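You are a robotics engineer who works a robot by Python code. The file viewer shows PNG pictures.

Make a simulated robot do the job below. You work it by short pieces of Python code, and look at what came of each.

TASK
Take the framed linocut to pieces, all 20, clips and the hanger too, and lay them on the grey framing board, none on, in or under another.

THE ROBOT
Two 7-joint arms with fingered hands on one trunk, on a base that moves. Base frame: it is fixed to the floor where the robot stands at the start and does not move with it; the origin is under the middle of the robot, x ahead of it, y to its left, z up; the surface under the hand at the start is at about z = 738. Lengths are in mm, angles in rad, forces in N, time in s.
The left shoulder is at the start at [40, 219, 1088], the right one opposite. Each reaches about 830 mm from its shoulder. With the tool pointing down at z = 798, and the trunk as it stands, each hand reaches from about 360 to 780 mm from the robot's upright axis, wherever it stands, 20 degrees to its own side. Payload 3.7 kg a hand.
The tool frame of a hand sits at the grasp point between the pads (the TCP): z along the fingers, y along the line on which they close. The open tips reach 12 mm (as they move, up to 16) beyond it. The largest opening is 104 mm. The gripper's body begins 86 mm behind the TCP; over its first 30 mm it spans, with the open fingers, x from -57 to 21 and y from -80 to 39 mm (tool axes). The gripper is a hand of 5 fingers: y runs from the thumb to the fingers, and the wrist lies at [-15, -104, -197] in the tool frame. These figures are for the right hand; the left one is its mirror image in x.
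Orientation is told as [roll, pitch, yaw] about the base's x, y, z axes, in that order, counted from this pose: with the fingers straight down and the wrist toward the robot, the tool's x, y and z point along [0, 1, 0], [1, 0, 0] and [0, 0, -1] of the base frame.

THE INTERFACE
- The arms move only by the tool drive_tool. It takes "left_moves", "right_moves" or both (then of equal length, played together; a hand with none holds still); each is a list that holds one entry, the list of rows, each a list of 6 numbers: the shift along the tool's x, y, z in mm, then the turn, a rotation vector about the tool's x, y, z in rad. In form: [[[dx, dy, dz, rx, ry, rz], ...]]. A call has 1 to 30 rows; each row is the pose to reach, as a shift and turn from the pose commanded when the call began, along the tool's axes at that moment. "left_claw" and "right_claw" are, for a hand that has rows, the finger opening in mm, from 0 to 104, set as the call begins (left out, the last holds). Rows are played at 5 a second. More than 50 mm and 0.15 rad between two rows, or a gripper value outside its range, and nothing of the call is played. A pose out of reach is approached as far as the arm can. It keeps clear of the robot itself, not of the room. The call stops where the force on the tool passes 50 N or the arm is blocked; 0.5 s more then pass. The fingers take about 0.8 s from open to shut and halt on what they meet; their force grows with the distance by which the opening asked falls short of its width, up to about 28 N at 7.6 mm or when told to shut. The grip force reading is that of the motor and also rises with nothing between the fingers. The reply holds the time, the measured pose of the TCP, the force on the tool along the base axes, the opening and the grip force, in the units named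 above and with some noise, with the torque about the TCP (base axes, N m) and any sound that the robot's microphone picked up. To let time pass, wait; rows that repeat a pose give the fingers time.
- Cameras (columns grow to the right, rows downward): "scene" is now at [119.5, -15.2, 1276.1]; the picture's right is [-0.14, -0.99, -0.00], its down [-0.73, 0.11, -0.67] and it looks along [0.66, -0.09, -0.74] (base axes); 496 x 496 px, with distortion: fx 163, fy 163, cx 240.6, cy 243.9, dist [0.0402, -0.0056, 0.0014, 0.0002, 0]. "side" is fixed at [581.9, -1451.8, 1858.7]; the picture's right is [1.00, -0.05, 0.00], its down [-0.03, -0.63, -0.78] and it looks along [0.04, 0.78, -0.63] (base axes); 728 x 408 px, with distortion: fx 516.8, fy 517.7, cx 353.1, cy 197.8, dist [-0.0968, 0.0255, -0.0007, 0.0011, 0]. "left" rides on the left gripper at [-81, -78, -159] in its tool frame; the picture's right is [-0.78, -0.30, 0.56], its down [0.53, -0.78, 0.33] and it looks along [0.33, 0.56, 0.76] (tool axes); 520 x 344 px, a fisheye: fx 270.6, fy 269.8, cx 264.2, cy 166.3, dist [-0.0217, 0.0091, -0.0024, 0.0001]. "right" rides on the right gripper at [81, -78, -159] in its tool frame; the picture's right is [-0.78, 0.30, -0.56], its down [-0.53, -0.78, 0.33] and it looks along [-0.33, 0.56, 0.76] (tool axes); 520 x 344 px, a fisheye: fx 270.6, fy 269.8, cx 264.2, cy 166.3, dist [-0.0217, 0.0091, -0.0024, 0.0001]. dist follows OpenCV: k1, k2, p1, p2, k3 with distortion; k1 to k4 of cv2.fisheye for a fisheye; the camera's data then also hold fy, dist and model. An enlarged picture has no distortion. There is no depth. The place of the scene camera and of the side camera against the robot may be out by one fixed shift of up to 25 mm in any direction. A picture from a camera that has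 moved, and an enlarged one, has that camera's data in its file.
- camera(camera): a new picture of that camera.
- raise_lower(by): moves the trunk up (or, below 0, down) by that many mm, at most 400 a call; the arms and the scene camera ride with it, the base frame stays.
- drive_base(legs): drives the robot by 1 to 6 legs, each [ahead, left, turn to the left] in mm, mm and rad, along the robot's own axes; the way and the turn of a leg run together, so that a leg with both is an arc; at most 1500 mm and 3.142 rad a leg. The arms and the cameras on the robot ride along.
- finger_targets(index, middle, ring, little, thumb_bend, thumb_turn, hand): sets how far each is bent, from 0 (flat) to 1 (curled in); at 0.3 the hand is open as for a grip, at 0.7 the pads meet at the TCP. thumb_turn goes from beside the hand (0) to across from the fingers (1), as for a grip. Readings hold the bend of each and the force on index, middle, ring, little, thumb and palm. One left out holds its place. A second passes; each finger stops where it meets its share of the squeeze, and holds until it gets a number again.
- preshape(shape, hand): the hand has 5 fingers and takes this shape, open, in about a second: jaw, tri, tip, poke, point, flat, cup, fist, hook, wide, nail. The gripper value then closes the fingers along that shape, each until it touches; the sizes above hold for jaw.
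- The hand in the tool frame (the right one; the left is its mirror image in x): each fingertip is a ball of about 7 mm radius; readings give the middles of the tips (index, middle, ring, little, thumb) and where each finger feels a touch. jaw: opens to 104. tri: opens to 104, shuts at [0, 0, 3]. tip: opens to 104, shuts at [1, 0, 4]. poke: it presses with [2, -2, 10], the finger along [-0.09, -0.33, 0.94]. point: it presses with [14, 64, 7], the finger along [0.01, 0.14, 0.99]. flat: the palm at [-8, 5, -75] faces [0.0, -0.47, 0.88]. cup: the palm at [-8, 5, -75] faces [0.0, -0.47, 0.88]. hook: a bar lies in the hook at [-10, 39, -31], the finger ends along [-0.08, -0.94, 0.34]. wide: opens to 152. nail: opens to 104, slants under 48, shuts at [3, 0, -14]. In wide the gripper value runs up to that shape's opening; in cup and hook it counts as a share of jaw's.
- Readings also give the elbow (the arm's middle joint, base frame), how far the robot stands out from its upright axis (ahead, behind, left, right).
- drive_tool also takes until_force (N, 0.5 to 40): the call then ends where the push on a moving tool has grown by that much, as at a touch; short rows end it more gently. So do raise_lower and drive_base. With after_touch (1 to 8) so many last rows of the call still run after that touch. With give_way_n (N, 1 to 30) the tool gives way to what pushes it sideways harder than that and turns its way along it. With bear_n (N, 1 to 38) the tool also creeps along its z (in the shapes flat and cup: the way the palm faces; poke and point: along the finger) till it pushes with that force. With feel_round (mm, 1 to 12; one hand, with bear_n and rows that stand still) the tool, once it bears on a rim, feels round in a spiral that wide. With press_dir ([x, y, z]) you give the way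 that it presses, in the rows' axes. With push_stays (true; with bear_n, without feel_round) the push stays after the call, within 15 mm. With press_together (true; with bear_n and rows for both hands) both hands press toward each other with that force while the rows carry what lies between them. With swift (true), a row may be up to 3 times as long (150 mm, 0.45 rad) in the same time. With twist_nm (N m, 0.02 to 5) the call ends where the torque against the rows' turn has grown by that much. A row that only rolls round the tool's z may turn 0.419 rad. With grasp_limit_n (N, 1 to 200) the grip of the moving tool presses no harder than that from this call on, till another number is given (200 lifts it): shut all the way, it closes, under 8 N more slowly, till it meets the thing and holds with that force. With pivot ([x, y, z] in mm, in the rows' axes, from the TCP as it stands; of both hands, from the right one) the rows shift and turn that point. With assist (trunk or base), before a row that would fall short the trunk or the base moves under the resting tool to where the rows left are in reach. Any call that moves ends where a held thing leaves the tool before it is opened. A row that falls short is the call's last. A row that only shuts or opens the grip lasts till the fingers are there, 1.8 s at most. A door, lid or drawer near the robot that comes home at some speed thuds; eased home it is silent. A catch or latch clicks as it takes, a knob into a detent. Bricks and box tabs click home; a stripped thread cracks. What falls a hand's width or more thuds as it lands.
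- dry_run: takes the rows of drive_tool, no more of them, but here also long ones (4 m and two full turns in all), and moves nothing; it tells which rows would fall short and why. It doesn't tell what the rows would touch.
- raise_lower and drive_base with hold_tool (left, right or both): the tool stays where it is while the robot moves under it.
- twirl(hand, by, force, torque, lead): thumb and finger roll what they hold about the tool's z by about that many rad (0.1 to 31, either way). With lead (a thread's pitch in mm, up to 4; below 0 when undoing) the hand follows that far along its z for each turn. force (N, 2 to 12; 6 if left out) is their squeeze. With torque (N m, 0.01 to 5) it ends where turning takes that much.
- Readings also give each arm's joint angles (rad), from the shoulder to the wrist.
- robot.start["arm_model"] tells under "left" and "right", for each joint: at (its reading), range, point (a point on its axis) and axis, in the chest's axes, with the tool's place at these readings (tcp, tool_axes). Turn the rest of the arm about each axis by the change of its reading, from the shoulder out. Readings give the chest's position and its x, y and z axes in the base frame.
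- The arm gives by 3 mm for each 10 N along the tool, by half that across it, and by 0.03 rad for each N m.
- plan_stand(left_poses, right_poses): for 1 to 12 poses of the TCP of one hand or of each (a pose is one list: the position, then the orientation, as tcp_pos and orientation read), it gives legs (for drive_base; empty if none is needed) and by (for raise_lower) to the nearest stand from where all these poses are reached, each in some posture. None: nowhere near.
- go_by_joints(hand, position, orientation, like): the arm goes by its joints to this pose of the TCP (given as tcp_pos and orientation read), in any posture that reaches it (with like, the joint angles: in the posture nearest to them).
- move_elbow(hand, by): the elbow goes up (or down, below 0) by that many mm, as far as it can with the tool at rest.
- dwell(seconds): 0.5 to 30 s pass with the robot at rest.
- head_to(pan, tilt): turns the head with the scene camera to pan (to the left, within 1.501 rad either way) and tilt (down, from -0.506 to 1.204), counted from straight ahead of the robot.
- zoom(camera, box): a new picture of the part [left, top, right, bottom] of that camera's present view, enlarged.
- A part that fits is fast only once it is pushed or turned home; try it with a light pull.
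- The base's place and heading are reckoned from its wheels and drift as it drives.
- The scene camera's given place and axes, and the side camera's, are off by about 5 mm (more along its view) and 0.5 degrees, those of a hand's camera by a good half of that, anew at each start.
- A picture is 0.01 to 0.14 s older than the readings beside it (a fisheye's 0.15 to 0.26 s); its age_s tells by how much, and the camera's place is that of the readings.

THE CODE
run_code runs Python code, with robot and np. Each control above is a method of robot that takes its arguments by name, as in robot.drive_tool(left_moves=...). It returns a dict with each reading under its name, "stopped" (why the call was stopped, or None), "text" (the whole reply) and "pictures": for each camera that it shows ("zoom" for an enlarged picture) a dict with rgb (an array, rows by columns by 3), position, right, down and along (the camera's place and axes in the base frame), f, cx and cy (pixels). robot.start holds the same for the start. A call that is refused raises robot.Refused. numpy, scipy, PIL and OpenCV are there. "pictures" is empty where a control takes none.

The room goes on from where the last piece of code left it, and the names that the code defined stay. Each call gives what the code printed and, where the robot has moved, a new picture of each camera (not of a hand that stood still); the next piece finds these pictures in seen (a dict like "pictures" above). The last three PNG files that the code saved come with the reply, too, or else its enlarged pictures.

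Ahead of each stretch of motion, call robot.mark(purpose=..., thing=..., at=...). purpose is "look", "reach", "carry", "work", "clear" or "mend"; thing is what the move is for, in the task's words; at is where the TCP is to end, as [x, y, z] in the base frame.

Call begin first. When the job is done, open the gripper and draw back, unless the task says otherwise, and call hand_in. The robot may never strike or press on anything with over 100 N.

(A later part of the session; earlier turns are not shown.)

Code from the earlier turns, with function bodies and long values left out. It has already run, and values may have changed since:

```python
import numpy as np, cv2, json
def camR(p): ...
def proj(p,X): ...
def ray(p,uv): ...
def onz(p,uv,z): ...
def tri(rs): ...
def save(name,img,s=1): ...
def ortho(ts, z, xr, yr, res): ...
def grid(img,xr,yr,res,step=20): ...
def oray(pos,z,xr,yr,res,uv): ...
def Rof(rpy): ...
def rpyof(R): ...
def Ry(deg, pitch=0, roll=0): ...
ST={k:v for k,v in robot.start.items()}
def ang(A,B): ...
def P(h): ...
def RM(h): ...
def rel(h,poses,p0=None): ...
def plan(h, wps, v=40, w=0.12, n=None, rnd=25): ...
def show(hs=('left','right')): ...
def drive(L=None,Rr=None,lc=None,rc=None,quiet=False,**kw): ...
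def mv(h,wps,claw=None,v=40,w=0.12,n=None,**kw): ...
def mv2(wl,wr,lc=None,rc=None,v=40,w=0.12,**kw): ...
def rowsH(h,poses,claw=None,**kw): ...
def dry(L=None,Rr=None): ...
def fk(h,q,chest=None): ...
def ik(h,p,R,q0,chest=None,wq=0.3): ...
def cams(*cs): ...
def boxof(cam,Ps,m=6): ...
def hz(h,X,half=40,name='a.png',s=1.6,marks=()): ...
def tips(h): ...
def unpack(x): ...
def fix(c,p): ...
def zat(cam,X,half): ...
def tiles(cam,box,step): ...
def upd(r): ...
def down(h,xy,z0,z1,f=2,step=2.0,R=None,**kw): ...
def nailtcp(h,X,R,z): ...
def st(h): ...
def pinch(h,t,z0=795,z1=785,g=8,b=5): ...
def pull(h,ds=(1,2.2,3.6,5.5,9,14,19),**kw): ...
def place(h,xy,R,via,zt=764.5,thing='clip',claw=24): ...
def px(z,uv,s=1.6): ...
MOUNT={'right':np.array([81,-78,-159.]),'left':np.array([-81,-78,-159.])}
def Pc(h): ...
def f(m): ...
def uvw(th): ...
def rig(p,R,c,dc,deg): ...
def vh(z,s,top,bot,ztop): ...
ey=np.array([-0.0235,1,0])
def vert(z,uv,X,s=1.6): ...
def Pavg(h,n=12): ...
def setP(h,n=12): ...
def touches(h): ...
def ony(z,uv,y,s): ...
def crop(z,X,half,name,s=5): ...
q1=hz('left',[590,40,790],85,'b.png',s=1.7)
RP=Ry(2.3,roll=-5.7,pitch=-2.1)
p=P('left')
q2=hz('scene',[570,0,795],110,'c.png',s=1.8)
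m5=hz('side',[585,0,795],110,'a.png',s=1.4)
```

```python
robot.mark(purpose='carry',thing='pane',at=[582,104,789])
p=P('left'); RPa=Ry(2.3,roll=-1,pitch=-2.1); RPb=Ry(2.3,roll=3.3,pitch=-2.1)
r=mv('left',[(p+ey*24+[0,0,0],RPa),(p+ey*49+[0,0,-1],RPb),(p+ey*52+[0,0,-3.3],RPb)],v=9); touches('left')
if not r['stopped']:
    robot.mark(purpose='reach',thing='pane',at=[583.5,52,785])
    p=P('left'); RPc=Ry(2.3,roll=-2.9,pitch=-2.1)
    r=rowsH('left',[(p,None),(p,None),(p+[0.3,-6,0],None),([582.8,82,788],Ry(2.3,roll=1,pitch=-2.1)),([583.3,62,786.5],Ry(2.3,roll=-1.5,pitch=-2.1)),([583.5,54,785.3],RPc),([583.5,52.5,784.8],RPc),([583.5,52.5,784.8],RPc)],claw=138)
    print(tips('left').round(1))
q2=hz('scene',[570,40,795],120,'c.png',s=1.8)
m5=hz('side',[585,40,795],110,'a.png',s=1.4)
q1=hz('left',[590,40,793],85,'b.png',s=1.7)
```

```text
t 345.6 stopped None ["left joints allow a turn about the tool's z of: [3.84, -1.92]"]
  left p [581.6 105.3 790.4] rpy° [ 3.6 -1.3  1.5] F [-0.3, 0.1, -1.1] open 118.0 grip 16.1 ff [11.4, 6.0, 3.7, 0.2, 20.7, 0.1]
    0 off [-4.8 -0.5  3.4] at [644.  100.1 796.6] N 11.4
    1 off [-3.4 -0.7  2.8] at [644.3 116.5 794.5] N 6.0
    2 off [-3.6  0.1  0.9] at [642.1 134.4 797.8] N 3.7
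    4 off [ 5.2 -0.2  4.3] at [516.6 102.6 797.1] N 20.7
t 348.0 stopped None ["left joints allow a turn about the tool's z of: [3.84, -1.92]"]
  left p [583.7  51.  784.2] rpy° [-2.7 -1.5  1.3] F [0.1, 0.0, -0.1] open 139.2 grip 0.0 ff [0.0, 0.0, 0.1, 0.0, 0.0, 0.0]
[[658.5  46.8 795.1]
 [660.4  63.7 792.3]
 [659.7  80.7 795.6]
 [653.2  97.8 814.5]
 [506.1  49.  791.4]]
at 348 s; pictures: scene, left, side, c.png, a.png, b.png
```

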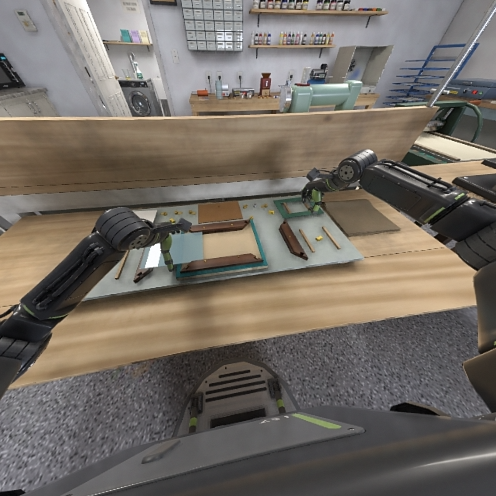

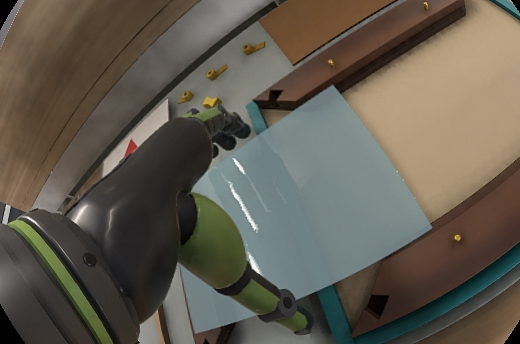

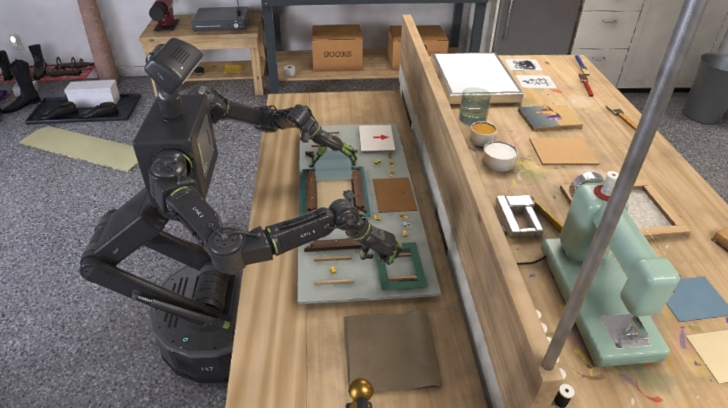

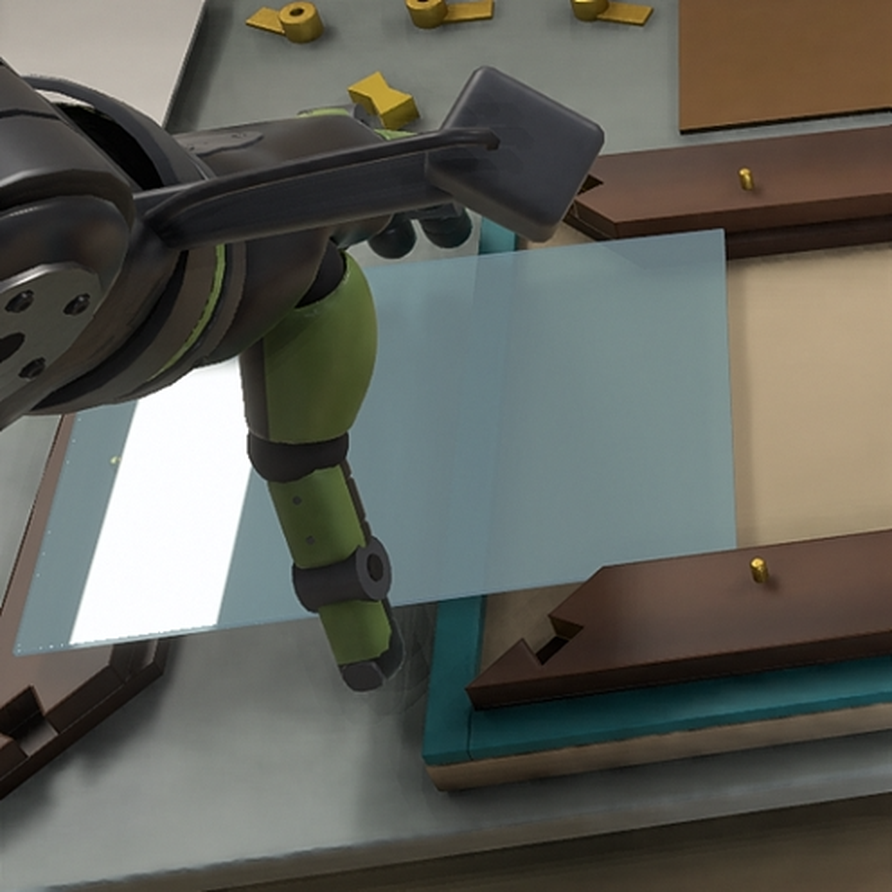

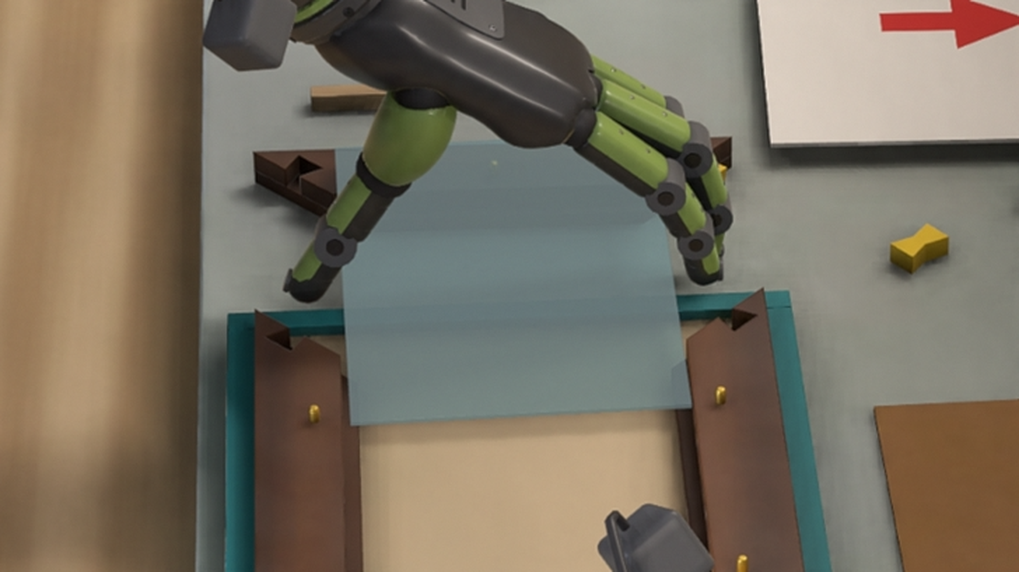

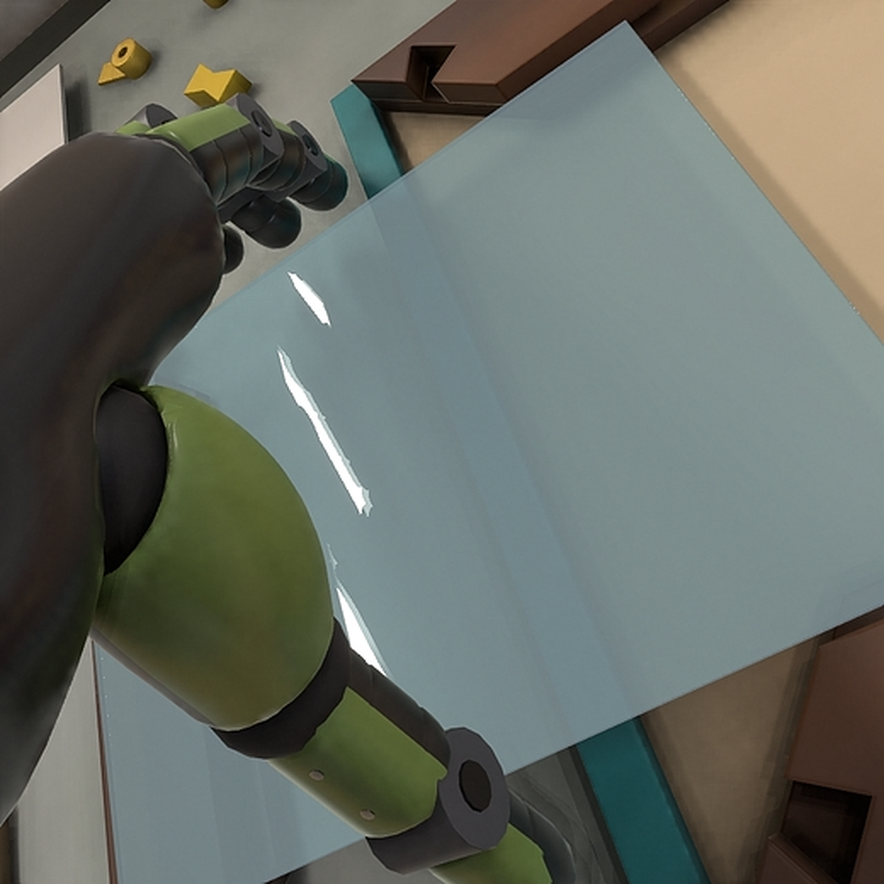

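```python
a=onz(q2,px(q2,(13,654),1.8),795.3); b=onz(q2,px(q2,(723,229),1.8),791.3); print(a,b,(a+b)/2)
p=P('left')
r=rowsH('left',[(p+[-0.3,0,-0.3],None)]*4,claw=112,grasp_limit_n=10); touches('left')
robot.mark(purpose='carry',thing='pane',at=[583.5,52,799])
p=P('left')
r=rowsH('left',[(p+[0,0,d],None) for d in (1.5,4,7.5,11.5,14.5,14.5)]); touches('left'); print(ST['left_ft_torque'])
q2=hz('scene',[570,40,795],120,'c.png',s=1.8)
m5=hz('side',[585,40,795],110,'a.png',s=1.4)
```

```text
[515.51 136.94 795.3 ] [650.74 -34.07 791.3 ] [583.13  51.43 793.3 ]
t 349.3 stopped None ["left joints allow a turn about the tool's z of: [3.84, -1.92]"]
  left p [584.2  51.5 784.5] rpy° [-2.9 -1.6  1.1] F [0.1, -0.2, 2.9] open 122.4 grip 10.0 ff [5.9, 4.0, 1.3, 0.0, 10.8, 0.0]
    0 off [-4.6 -0.6  3.5] at [648.5  46.  794.4] N 5.9
    1 off [-3.8  1.5  5.5] at [647.7  64.8 792.3] N 4.0
    2 off [-7.2  0.9  2.7] at [645.5  81.  792.6] N 1.3
    4 off [6.6 0.8 7.4] at [520.7  51.5 794. ] N 10.8
t 350.8 stopped None ["left joints allow a turn about the tool's z of: [3.84, -1.92]"]
  left p [583.7  51.8 798.2] rpy° [-2.6 -1.4  1.3] F [-0.4, 1.3, 0.0] open 121.8 grip 10.3 ff [5.6, 3.9, 1.2, 0.0, 10.6, 0.0]
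    0 off [-4.9 -0.1  1.8] at [647.9  46.7 804.6] N 5.6
    1 off [-5.2 -0.2  4.9] at [645.9  64.7 804. ] N 3.9
    2 off [-5.8  1.4  3.6] at [646.3  82.  807.2] N 1.2
    4 off [ 7.5 -0.   6.9] at [521.2  50.8 807.4] N 10.6
[0.01, 0.04, 0.01]
at 351 s; pictures: scene, left, side, c.png, a.png
```

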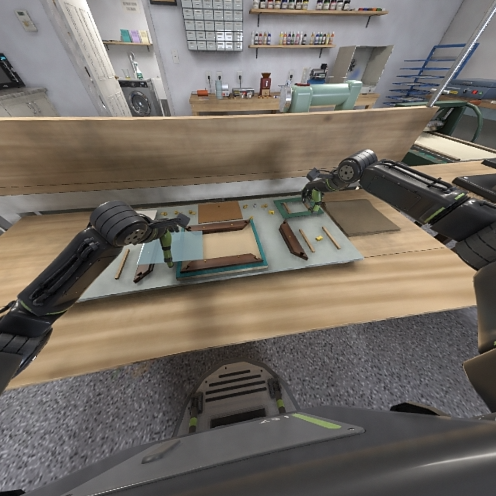

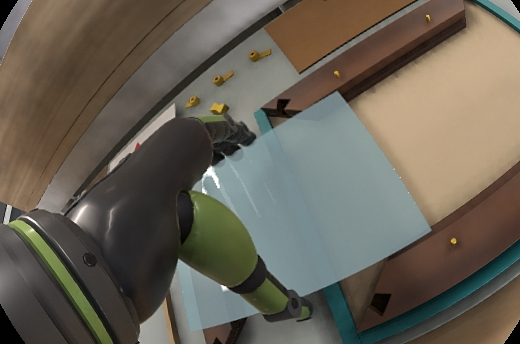

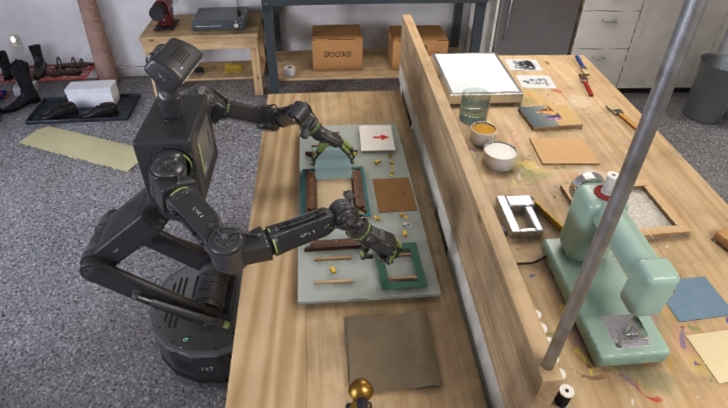

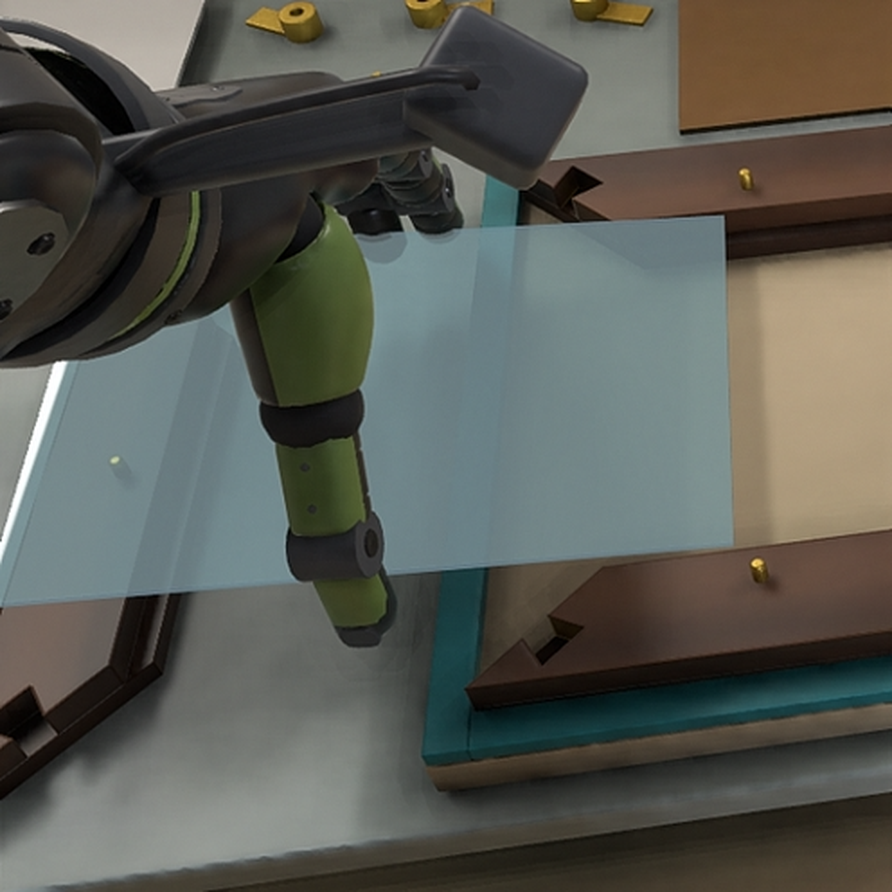

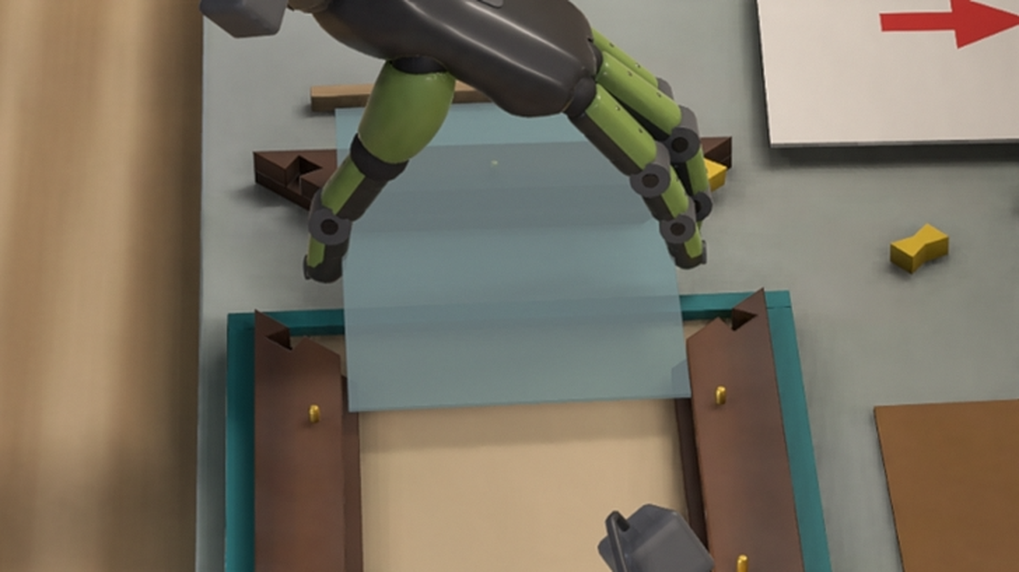

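```python
robot.mark(purpose='carry',thing='pane',at=[559.5,253,779.5])
p=P('left'); RPd=Ry(1.8,roll=-7.5,pitch=-2.1); RPe=Ry(1.5,roll=-8.5,pitch=-2.1)
wl=[(p+[-2,22,6],Ry(2.3,roll=-5,pitch=-2.1)),([563,222,803],RPd),([560,249,793],RPe),([559.5,253,782],RPe)]
wr=[([705,-400,818],Ry(1.3)),([671,-125,818],Ry(1.3)),([668.5,-95.5,803],Ry(1.3))]
n=12; pl=plan('left',wl,v=25,n=n); pr=plan('right',wr,n=n)
r=drive(L=pl,Rr=pr,rc=44); touches('left')
if not r['stopped']:
    p=P('left')
    r=rowsH('left',[([559.5,253,z_],None) for z_ in (p[2]-1.5,p[2]-3,p[2]-4.5,p[2]-6)],until_force=1.5); touches('left')
q2=hz('scene',[560,240,780],130,'c.png',s=1.8)
m5=hz('side',[585,230,780],120,'a.png',s=1.4)
```

```text
t 354.1 stopped None ["left joints allow a turn about the tool's z of: [3.316, -2.443]", "right joints allow a turn about the tool's z of: [1.396, -1.92]"]
  left p [561.6 254.6 783.4] rpy° [-8.1 -1.4  0.6] F [0.0, -0.4, -0.6] open 121.7 grip 9.7 ff [6.5, 4.6, 2.6, 0.0, 13.7, 0.1]
  right p [670.  -94.1 806.8] rpy° [0.2 0.3 1.3] F [-0.2, 0.9, 0.4] open 44.4 grip 0.0 ff [0.0, 0.0, 0.1, 0.1, 0.0, 0.1]
    0 off [-5.6  0.4  2.9] at [625.1 249.5 791.5] N 6.5
    1 off [-4.8  0.7  3.2] at [625.5 266.9 787.9] N 4.6
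    2 off [-5.6 -0.3  3.9] at [625.  283.9 789.9] N 2.6
    4 off [5.6 0.7 5.7] at [497.8 255.2 791.7] N 13.7
t 355.7 stopped stopped in row 4 (left hand): the force on the tool changed by as much as was asked; the commanded pose now lies on the row's line, as far along as the tool got ["left joints allow a turn about the tool's z of: [3.316, -2.443]", "stopped in row 4 (left hand): the force on the tool changed by as much as was asked; the commanded pose now lies on the row's line, as far along as the tool got"]
  left p [558.9 252.2 778.1] rpy° [-8.1 -1.5  0.6] F [0.6, 0.0, -1.3] open 121.5 grip 9.6 ff [5.2, 4.7, 2.8, 0.1, 12.6, 0.0]
    0 off [-5.5  0.2  1.2] at [622.4 246.9 784.6] N 5.2
    1 off [-2.9  0.2  5.6] at [623.3 264.2 783.5] N 4.7
    2 off [-5.3  1.6  2.8] at [621.5 282.  783.7] N 2.8
    4 off [5.4 1.8 5.7] at [494.9 254.  786.2] N 12.6
at 356 s; pictures: scene, right, left, side, c.png, a.png
```

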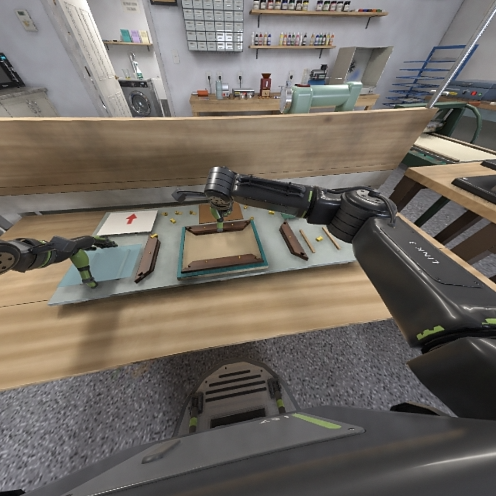

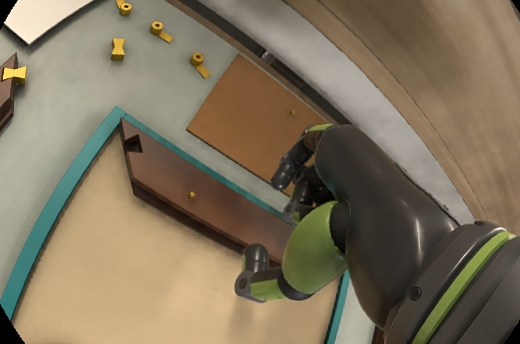

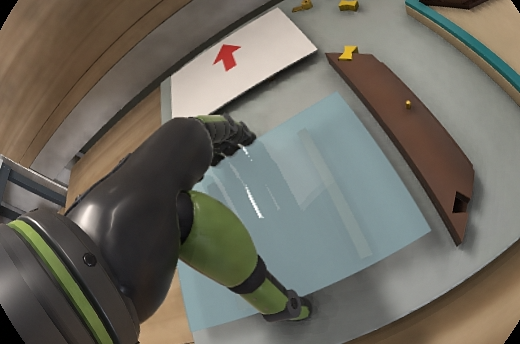

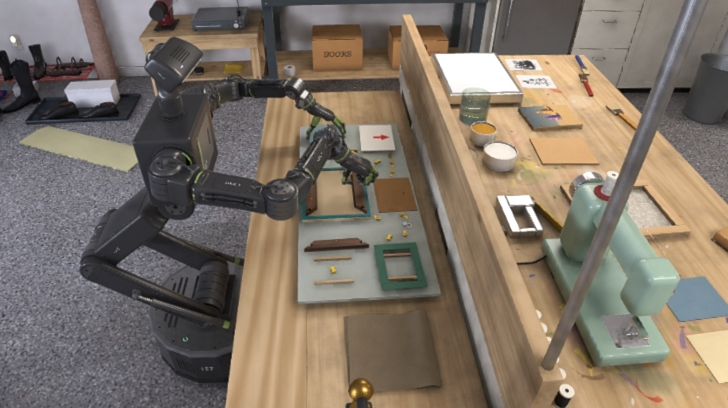

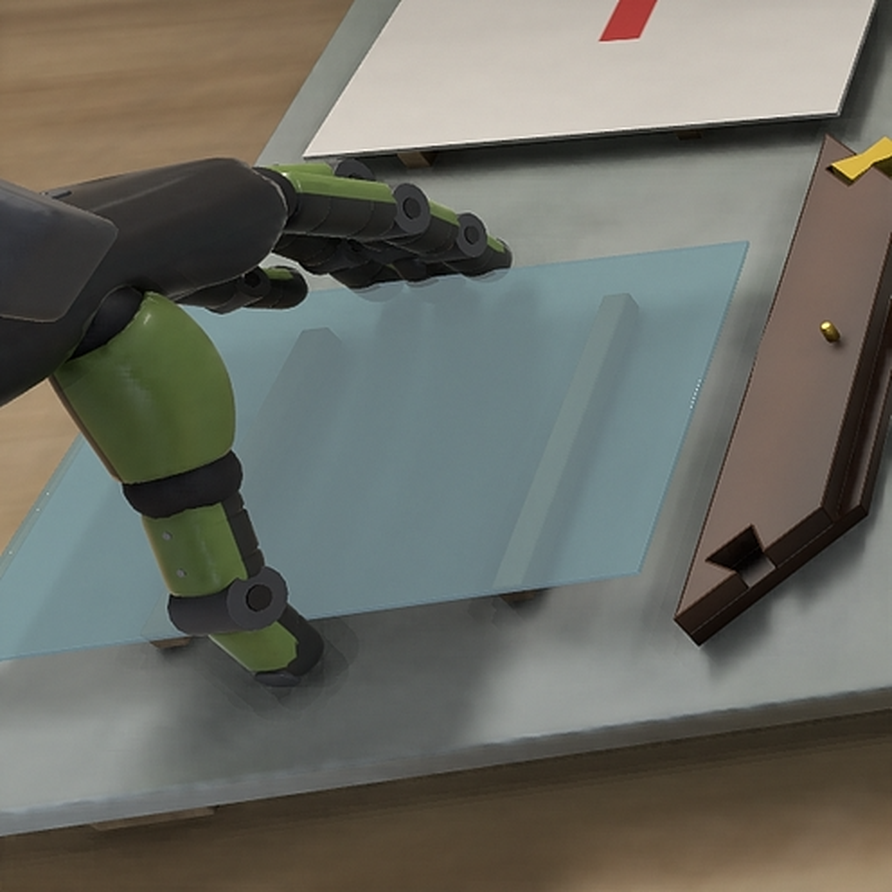

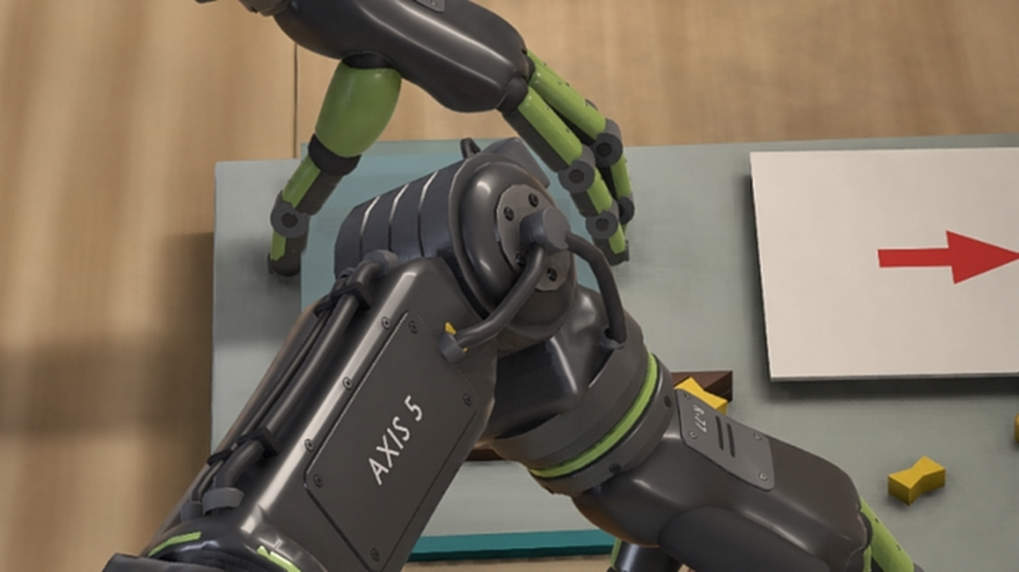

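```python
p=P('left'); robot.mark(purpose='clear',thing='pane',at=[575,235,818])
r=rowsH('left',[(p,None),(p,None),(p+[0,0,4],None),(p+[0,0,15],None),(p+[4,-5,30],Ry(4,roll=-6)),(p+[14,-16,42],Ry(9,roll=-3))],claw=140)
q2=hz('scene',[560,240,780],130,'c.png',s=1.8)
r1=hz('right',[668,-70,798],70,'a.png',s=1.6,marks=[tips('right')[0],tips('right')[4],[651.5,-94,798],[683.5,-94,798],[649,-3.5,798],[680,29,798]])
r2=hz('scene',[668,-94,798],130,'b.png',s=1.8,marks=[[649,-3.5,798],[680,29,798],[654,-184,798],[687,-215,798]])
print(P('right'),np.array(r1['position'])-RM('right')@MOUNT['right'])
```

```text
t 358.0 stopped None ["left joints allow a turn about the tool's z of: [3.491, -2.618]"]
  left p [575.7 236.6 819.4] rpy° [-2.5  0.6  8.1] F [0.1, 0.1, -0.3] open 140.9 grip 0.0 ff [0.1, 0.0, 0.1, 0.0, 0.1, 0.0]
[670.2 -94.4 806.6] [672.45 -92.33 810.34]
at 358 s; pictures: scene, left, side, c.png, a.png, b.png
```

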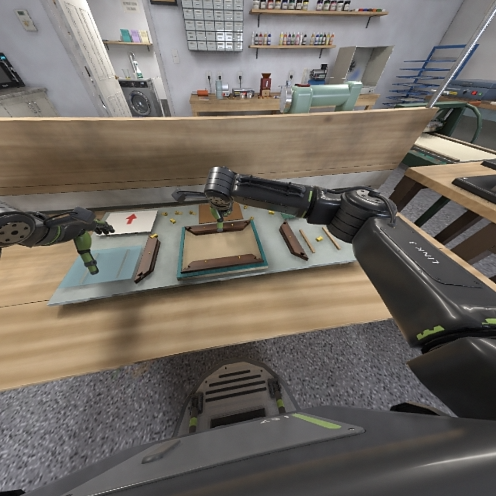

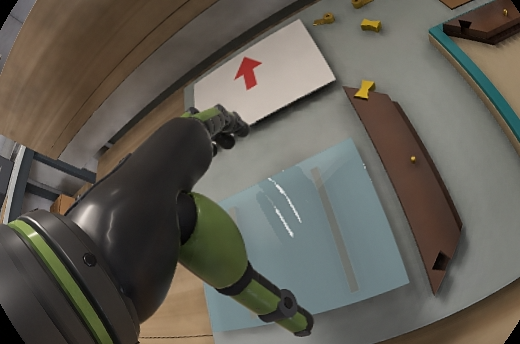

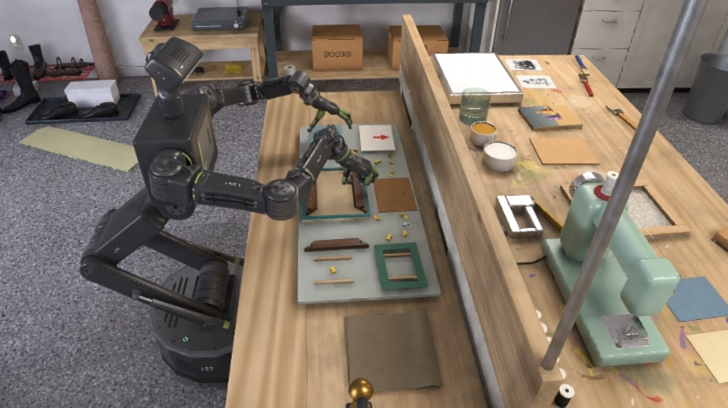

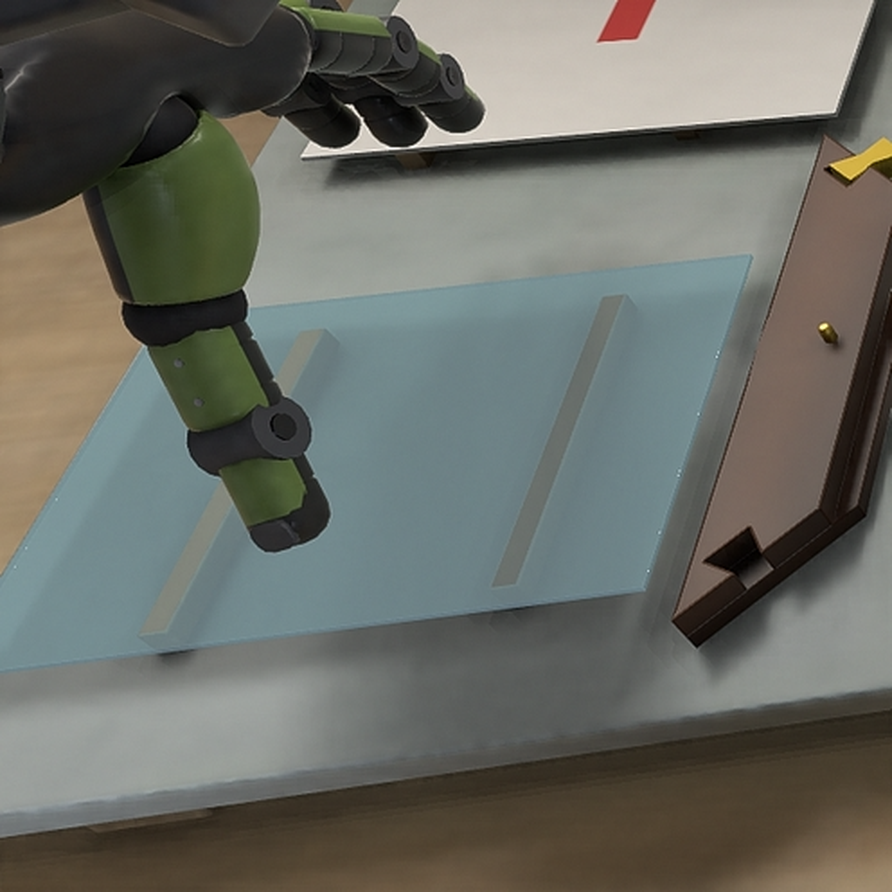

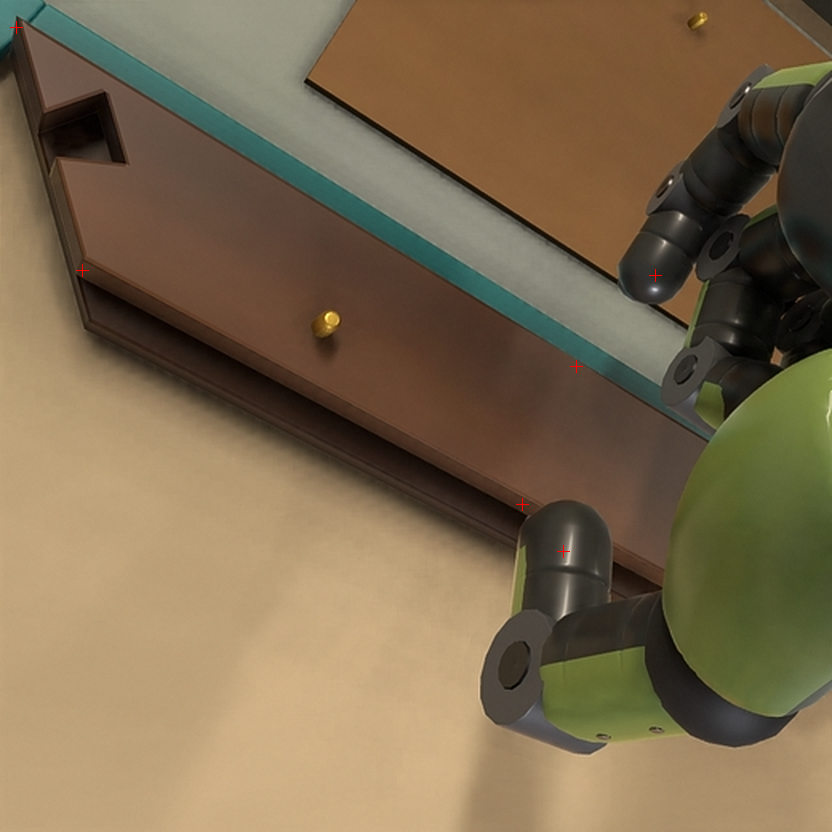

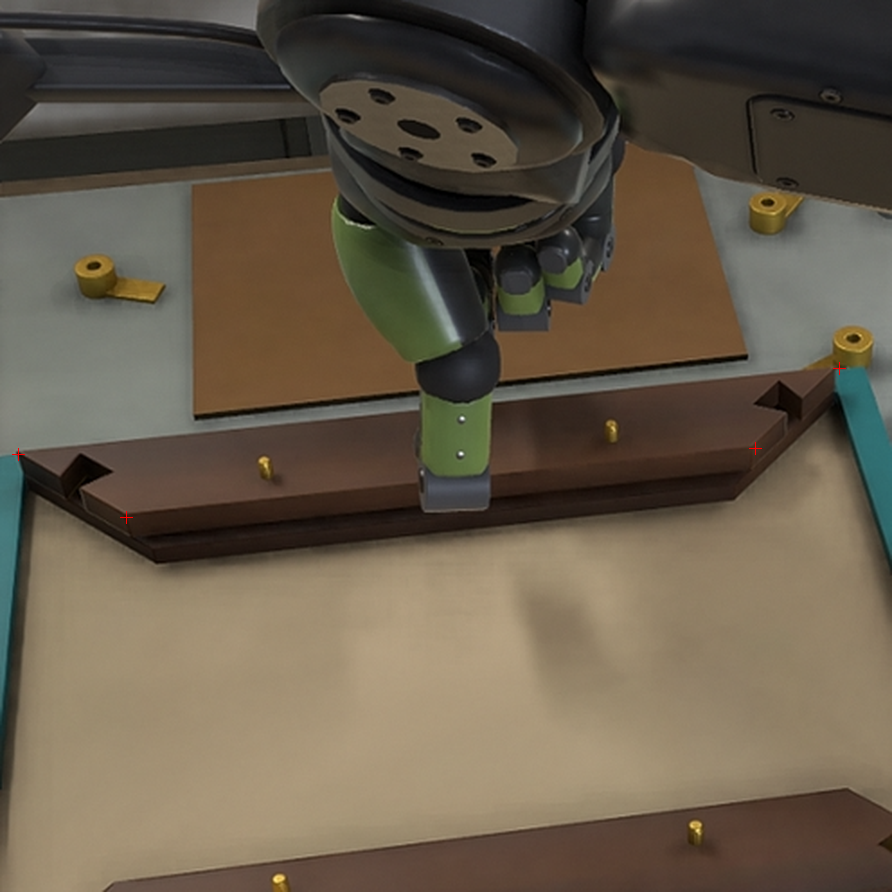

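```python
ST['right_tcp_pos']=[670.2,-94.2,807.2]
robot.mark(purpose='reach',thing='far long frame rail',at=[668.3,-95.3,784.3])
r=rowsH('right',[([668.6,-95.3,z_],None) for z_ in (802,795,789,786,784.3)],until_force=2)
p=P('right')
r=rowsH('right',[(p,None)]*3,claw=12,grasp_limit_n=20); touches('right')
robot.mark(purpose='carry',thing='far long frame rail',at=[610,-277,773])
p=P('right')
r=rowsH('right',[(p+[-0.15*d,0,d],None) for d in (2,6,12,20,27,29)]); touches('right')
r2=hz('scene',[668,-94,805],130,'b.png',s=1.8)
m5=hz('side',[660,-94,805],130,'a.png',s=1.4)
```

```text
t 359.5 stopped None ["right joints allow a turn about the tool's z of: [1.396, -1.92]"]
  right p [667.6 -95.4 783.5] rpy° [0.2 0.3 1.3] F [0.0, -0.7, -0.4] open 44.4 grip 0.0 ff [0.0, 0.0, 0.1, 0.0, 0.0, 0.0]
t 361.2 stopped None ["right joints allow a turn about the tool's z of: [1.396, -1.92]"]
  right p [667.4 -95.3 784. ] rpy° [0.2 0.3 1.3] F [0.3, -0.6, 1.2] open 24.6 grip 19.8 ff [18.5, 0.0, 0.0, 0.0, 18.6, 0.0]
    0 off [-3.5 -2.6 -3.1] at [682.8 -95.8 793.2] N 18.5
    4 off [ 6.4 -3.1 -4.3] at [650.7 -96.5 793.2] N 18.6
t 362.8 stopped None ["right joints allow a turn about the tool's z of: [1.571, -1.92]"]
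  right p [663.6 -94.4 813.5] rpy° [0.2 0.3 1.3] F [0.1, 0.3, 0.0] open 24.4 grip 19.9 ff [17.9, 0.0, 0.0, 0.0, 18.0, 0.1]
    0 off [-3.7 -3.5 -3.6] at [678.7 -95.8 822.2] N 17.9
    4 off [ 5.6 -2.1 -5. ] at [646.  -94.5 821.9] N 18.0
at 363 s; pictures: scene, right, side, b.png, a.png
```

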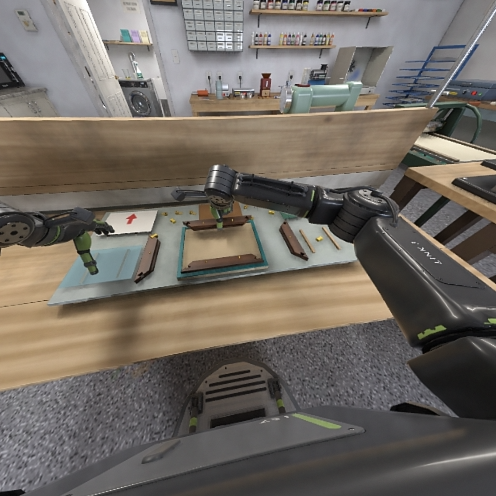

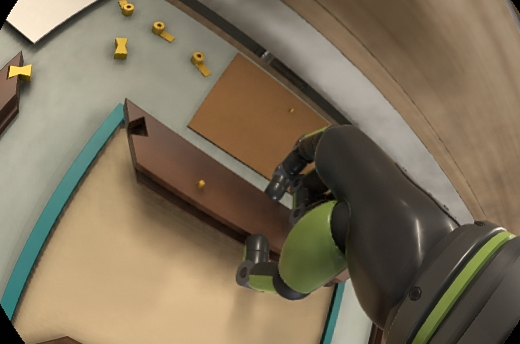

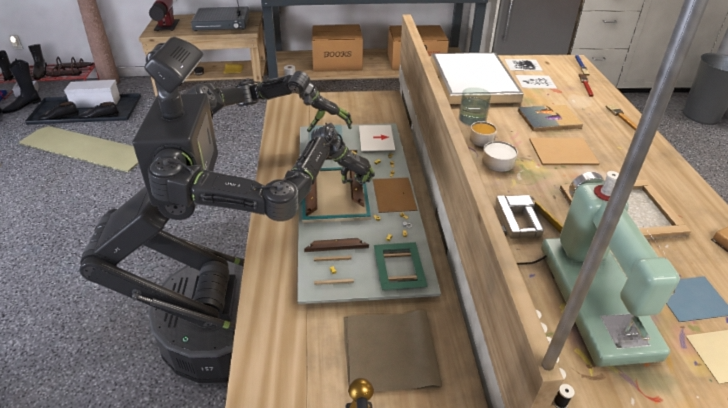

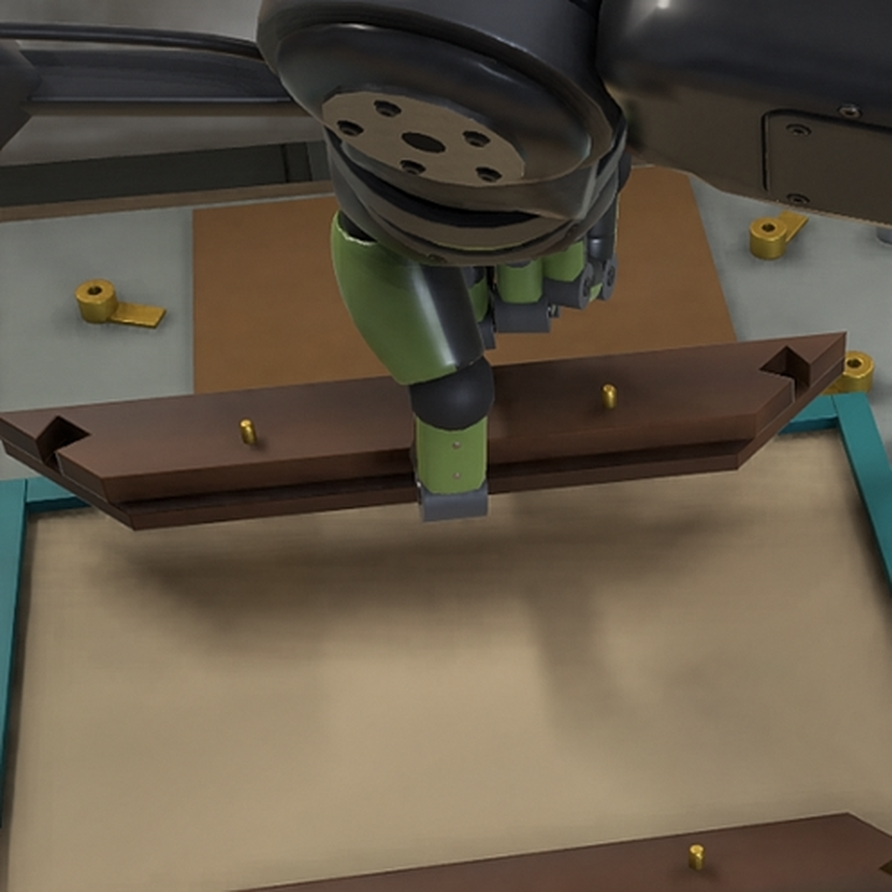

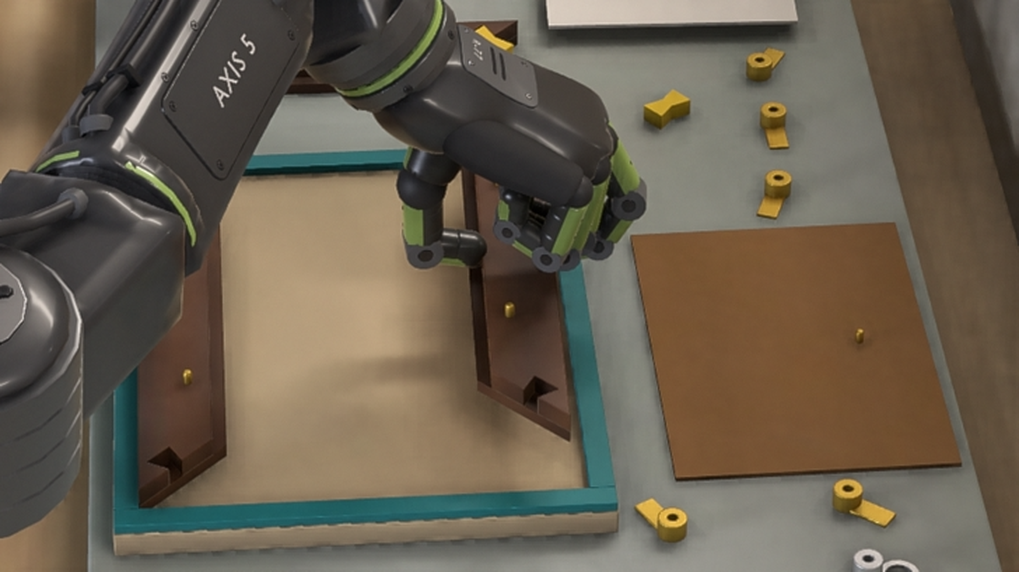

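```python
robot.mark(purpose='carry',thing='far long frame rail',at=[611,-276,773])
upd(robot.preshape(shape='nail',hand='left'))
RL=Ry(91.3); RK2=Ry(46.3); t2=nailtcp('left',[667.5,131.5],RK2,792)
wr=[([640,-180,815],Ry(42)),([615,-262,811],Ry(86)),([611,-276,798],RL),([611,-276,782],RL)]
wl=[([640,170,822],Ry(30)),(t2+[0,0,10],RK2),(t2,RK2)]
n=len(plan('right',wr,v=28,w=0.11)); pl=plan('left',wl,n=n); pr=plan('right',wr,v=28,w=0.11,n=n); print(n,dry(L=pl,Rr=pr))
r=drive(L=pl,Rr=pr,lc=22); touches('right')
m5=hz('side',[610,-290,785],130,'a.png',s=1.4)
r2=hz('scene',[610,-280,785],140,'b.png',s=1.8)
kz=hz('left',[668,132,790],35,'c.png',s=1.6,marks=[tips('left')[0],tips('left')[4]])
```

```text
17 every row is in reach
left fingertips at the last pose, as now bent (base frame): [[704.0, 173.0, 788.0], [655.0, 137.0, 835.0], [641.0, 145.0, 844.0], [632.0, 151.0, 849.0], [622.0, 89.0, 791.0]]
right fingertips at the last pose, as now bent (base frame): [[608.0, -258.0, 794.0], [620.0, -279.0, 840.0], [636.0, -281.0, 847.0], [648.0, -281.0, 852.0], [609.0, -300.0, 795.0]]
t 368.5 stopped None ["left joints allow a turn about the tool's z of: [2.967, -1.571]", "right joints allow a turn about the tool's z of: [3.84, -1.92]"]
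  left p [663.8 132.4 791.5] rpy° [ 0.8  0.2 45.4] F [0.2, -0.4, 0.4] open 21.8 grip 0.0 ff [0.0, 0.1, 0.1, 0.0, 0.1, 0.0]
  right p [ 610.7 -277.4  780.1] rpy° [ 0.3 -0.4 91.2] F [-0.3, 1.0, -0.5] open 24.4 grip 19.8 ff [18.6, 0.0, 0.1, 0.1, 18.8, 0.0]
    0 off [ 2.8 -4.  -4.2] at [ 611.4 -262.7  788.4] N 18.6
    4 off [ 3.6  5.6 -3.8] at [ 612.3 -295.1  789.5] N 18.8
at 369 s; pictures: scene, right, left, side, a.png, b.png, c.png
```

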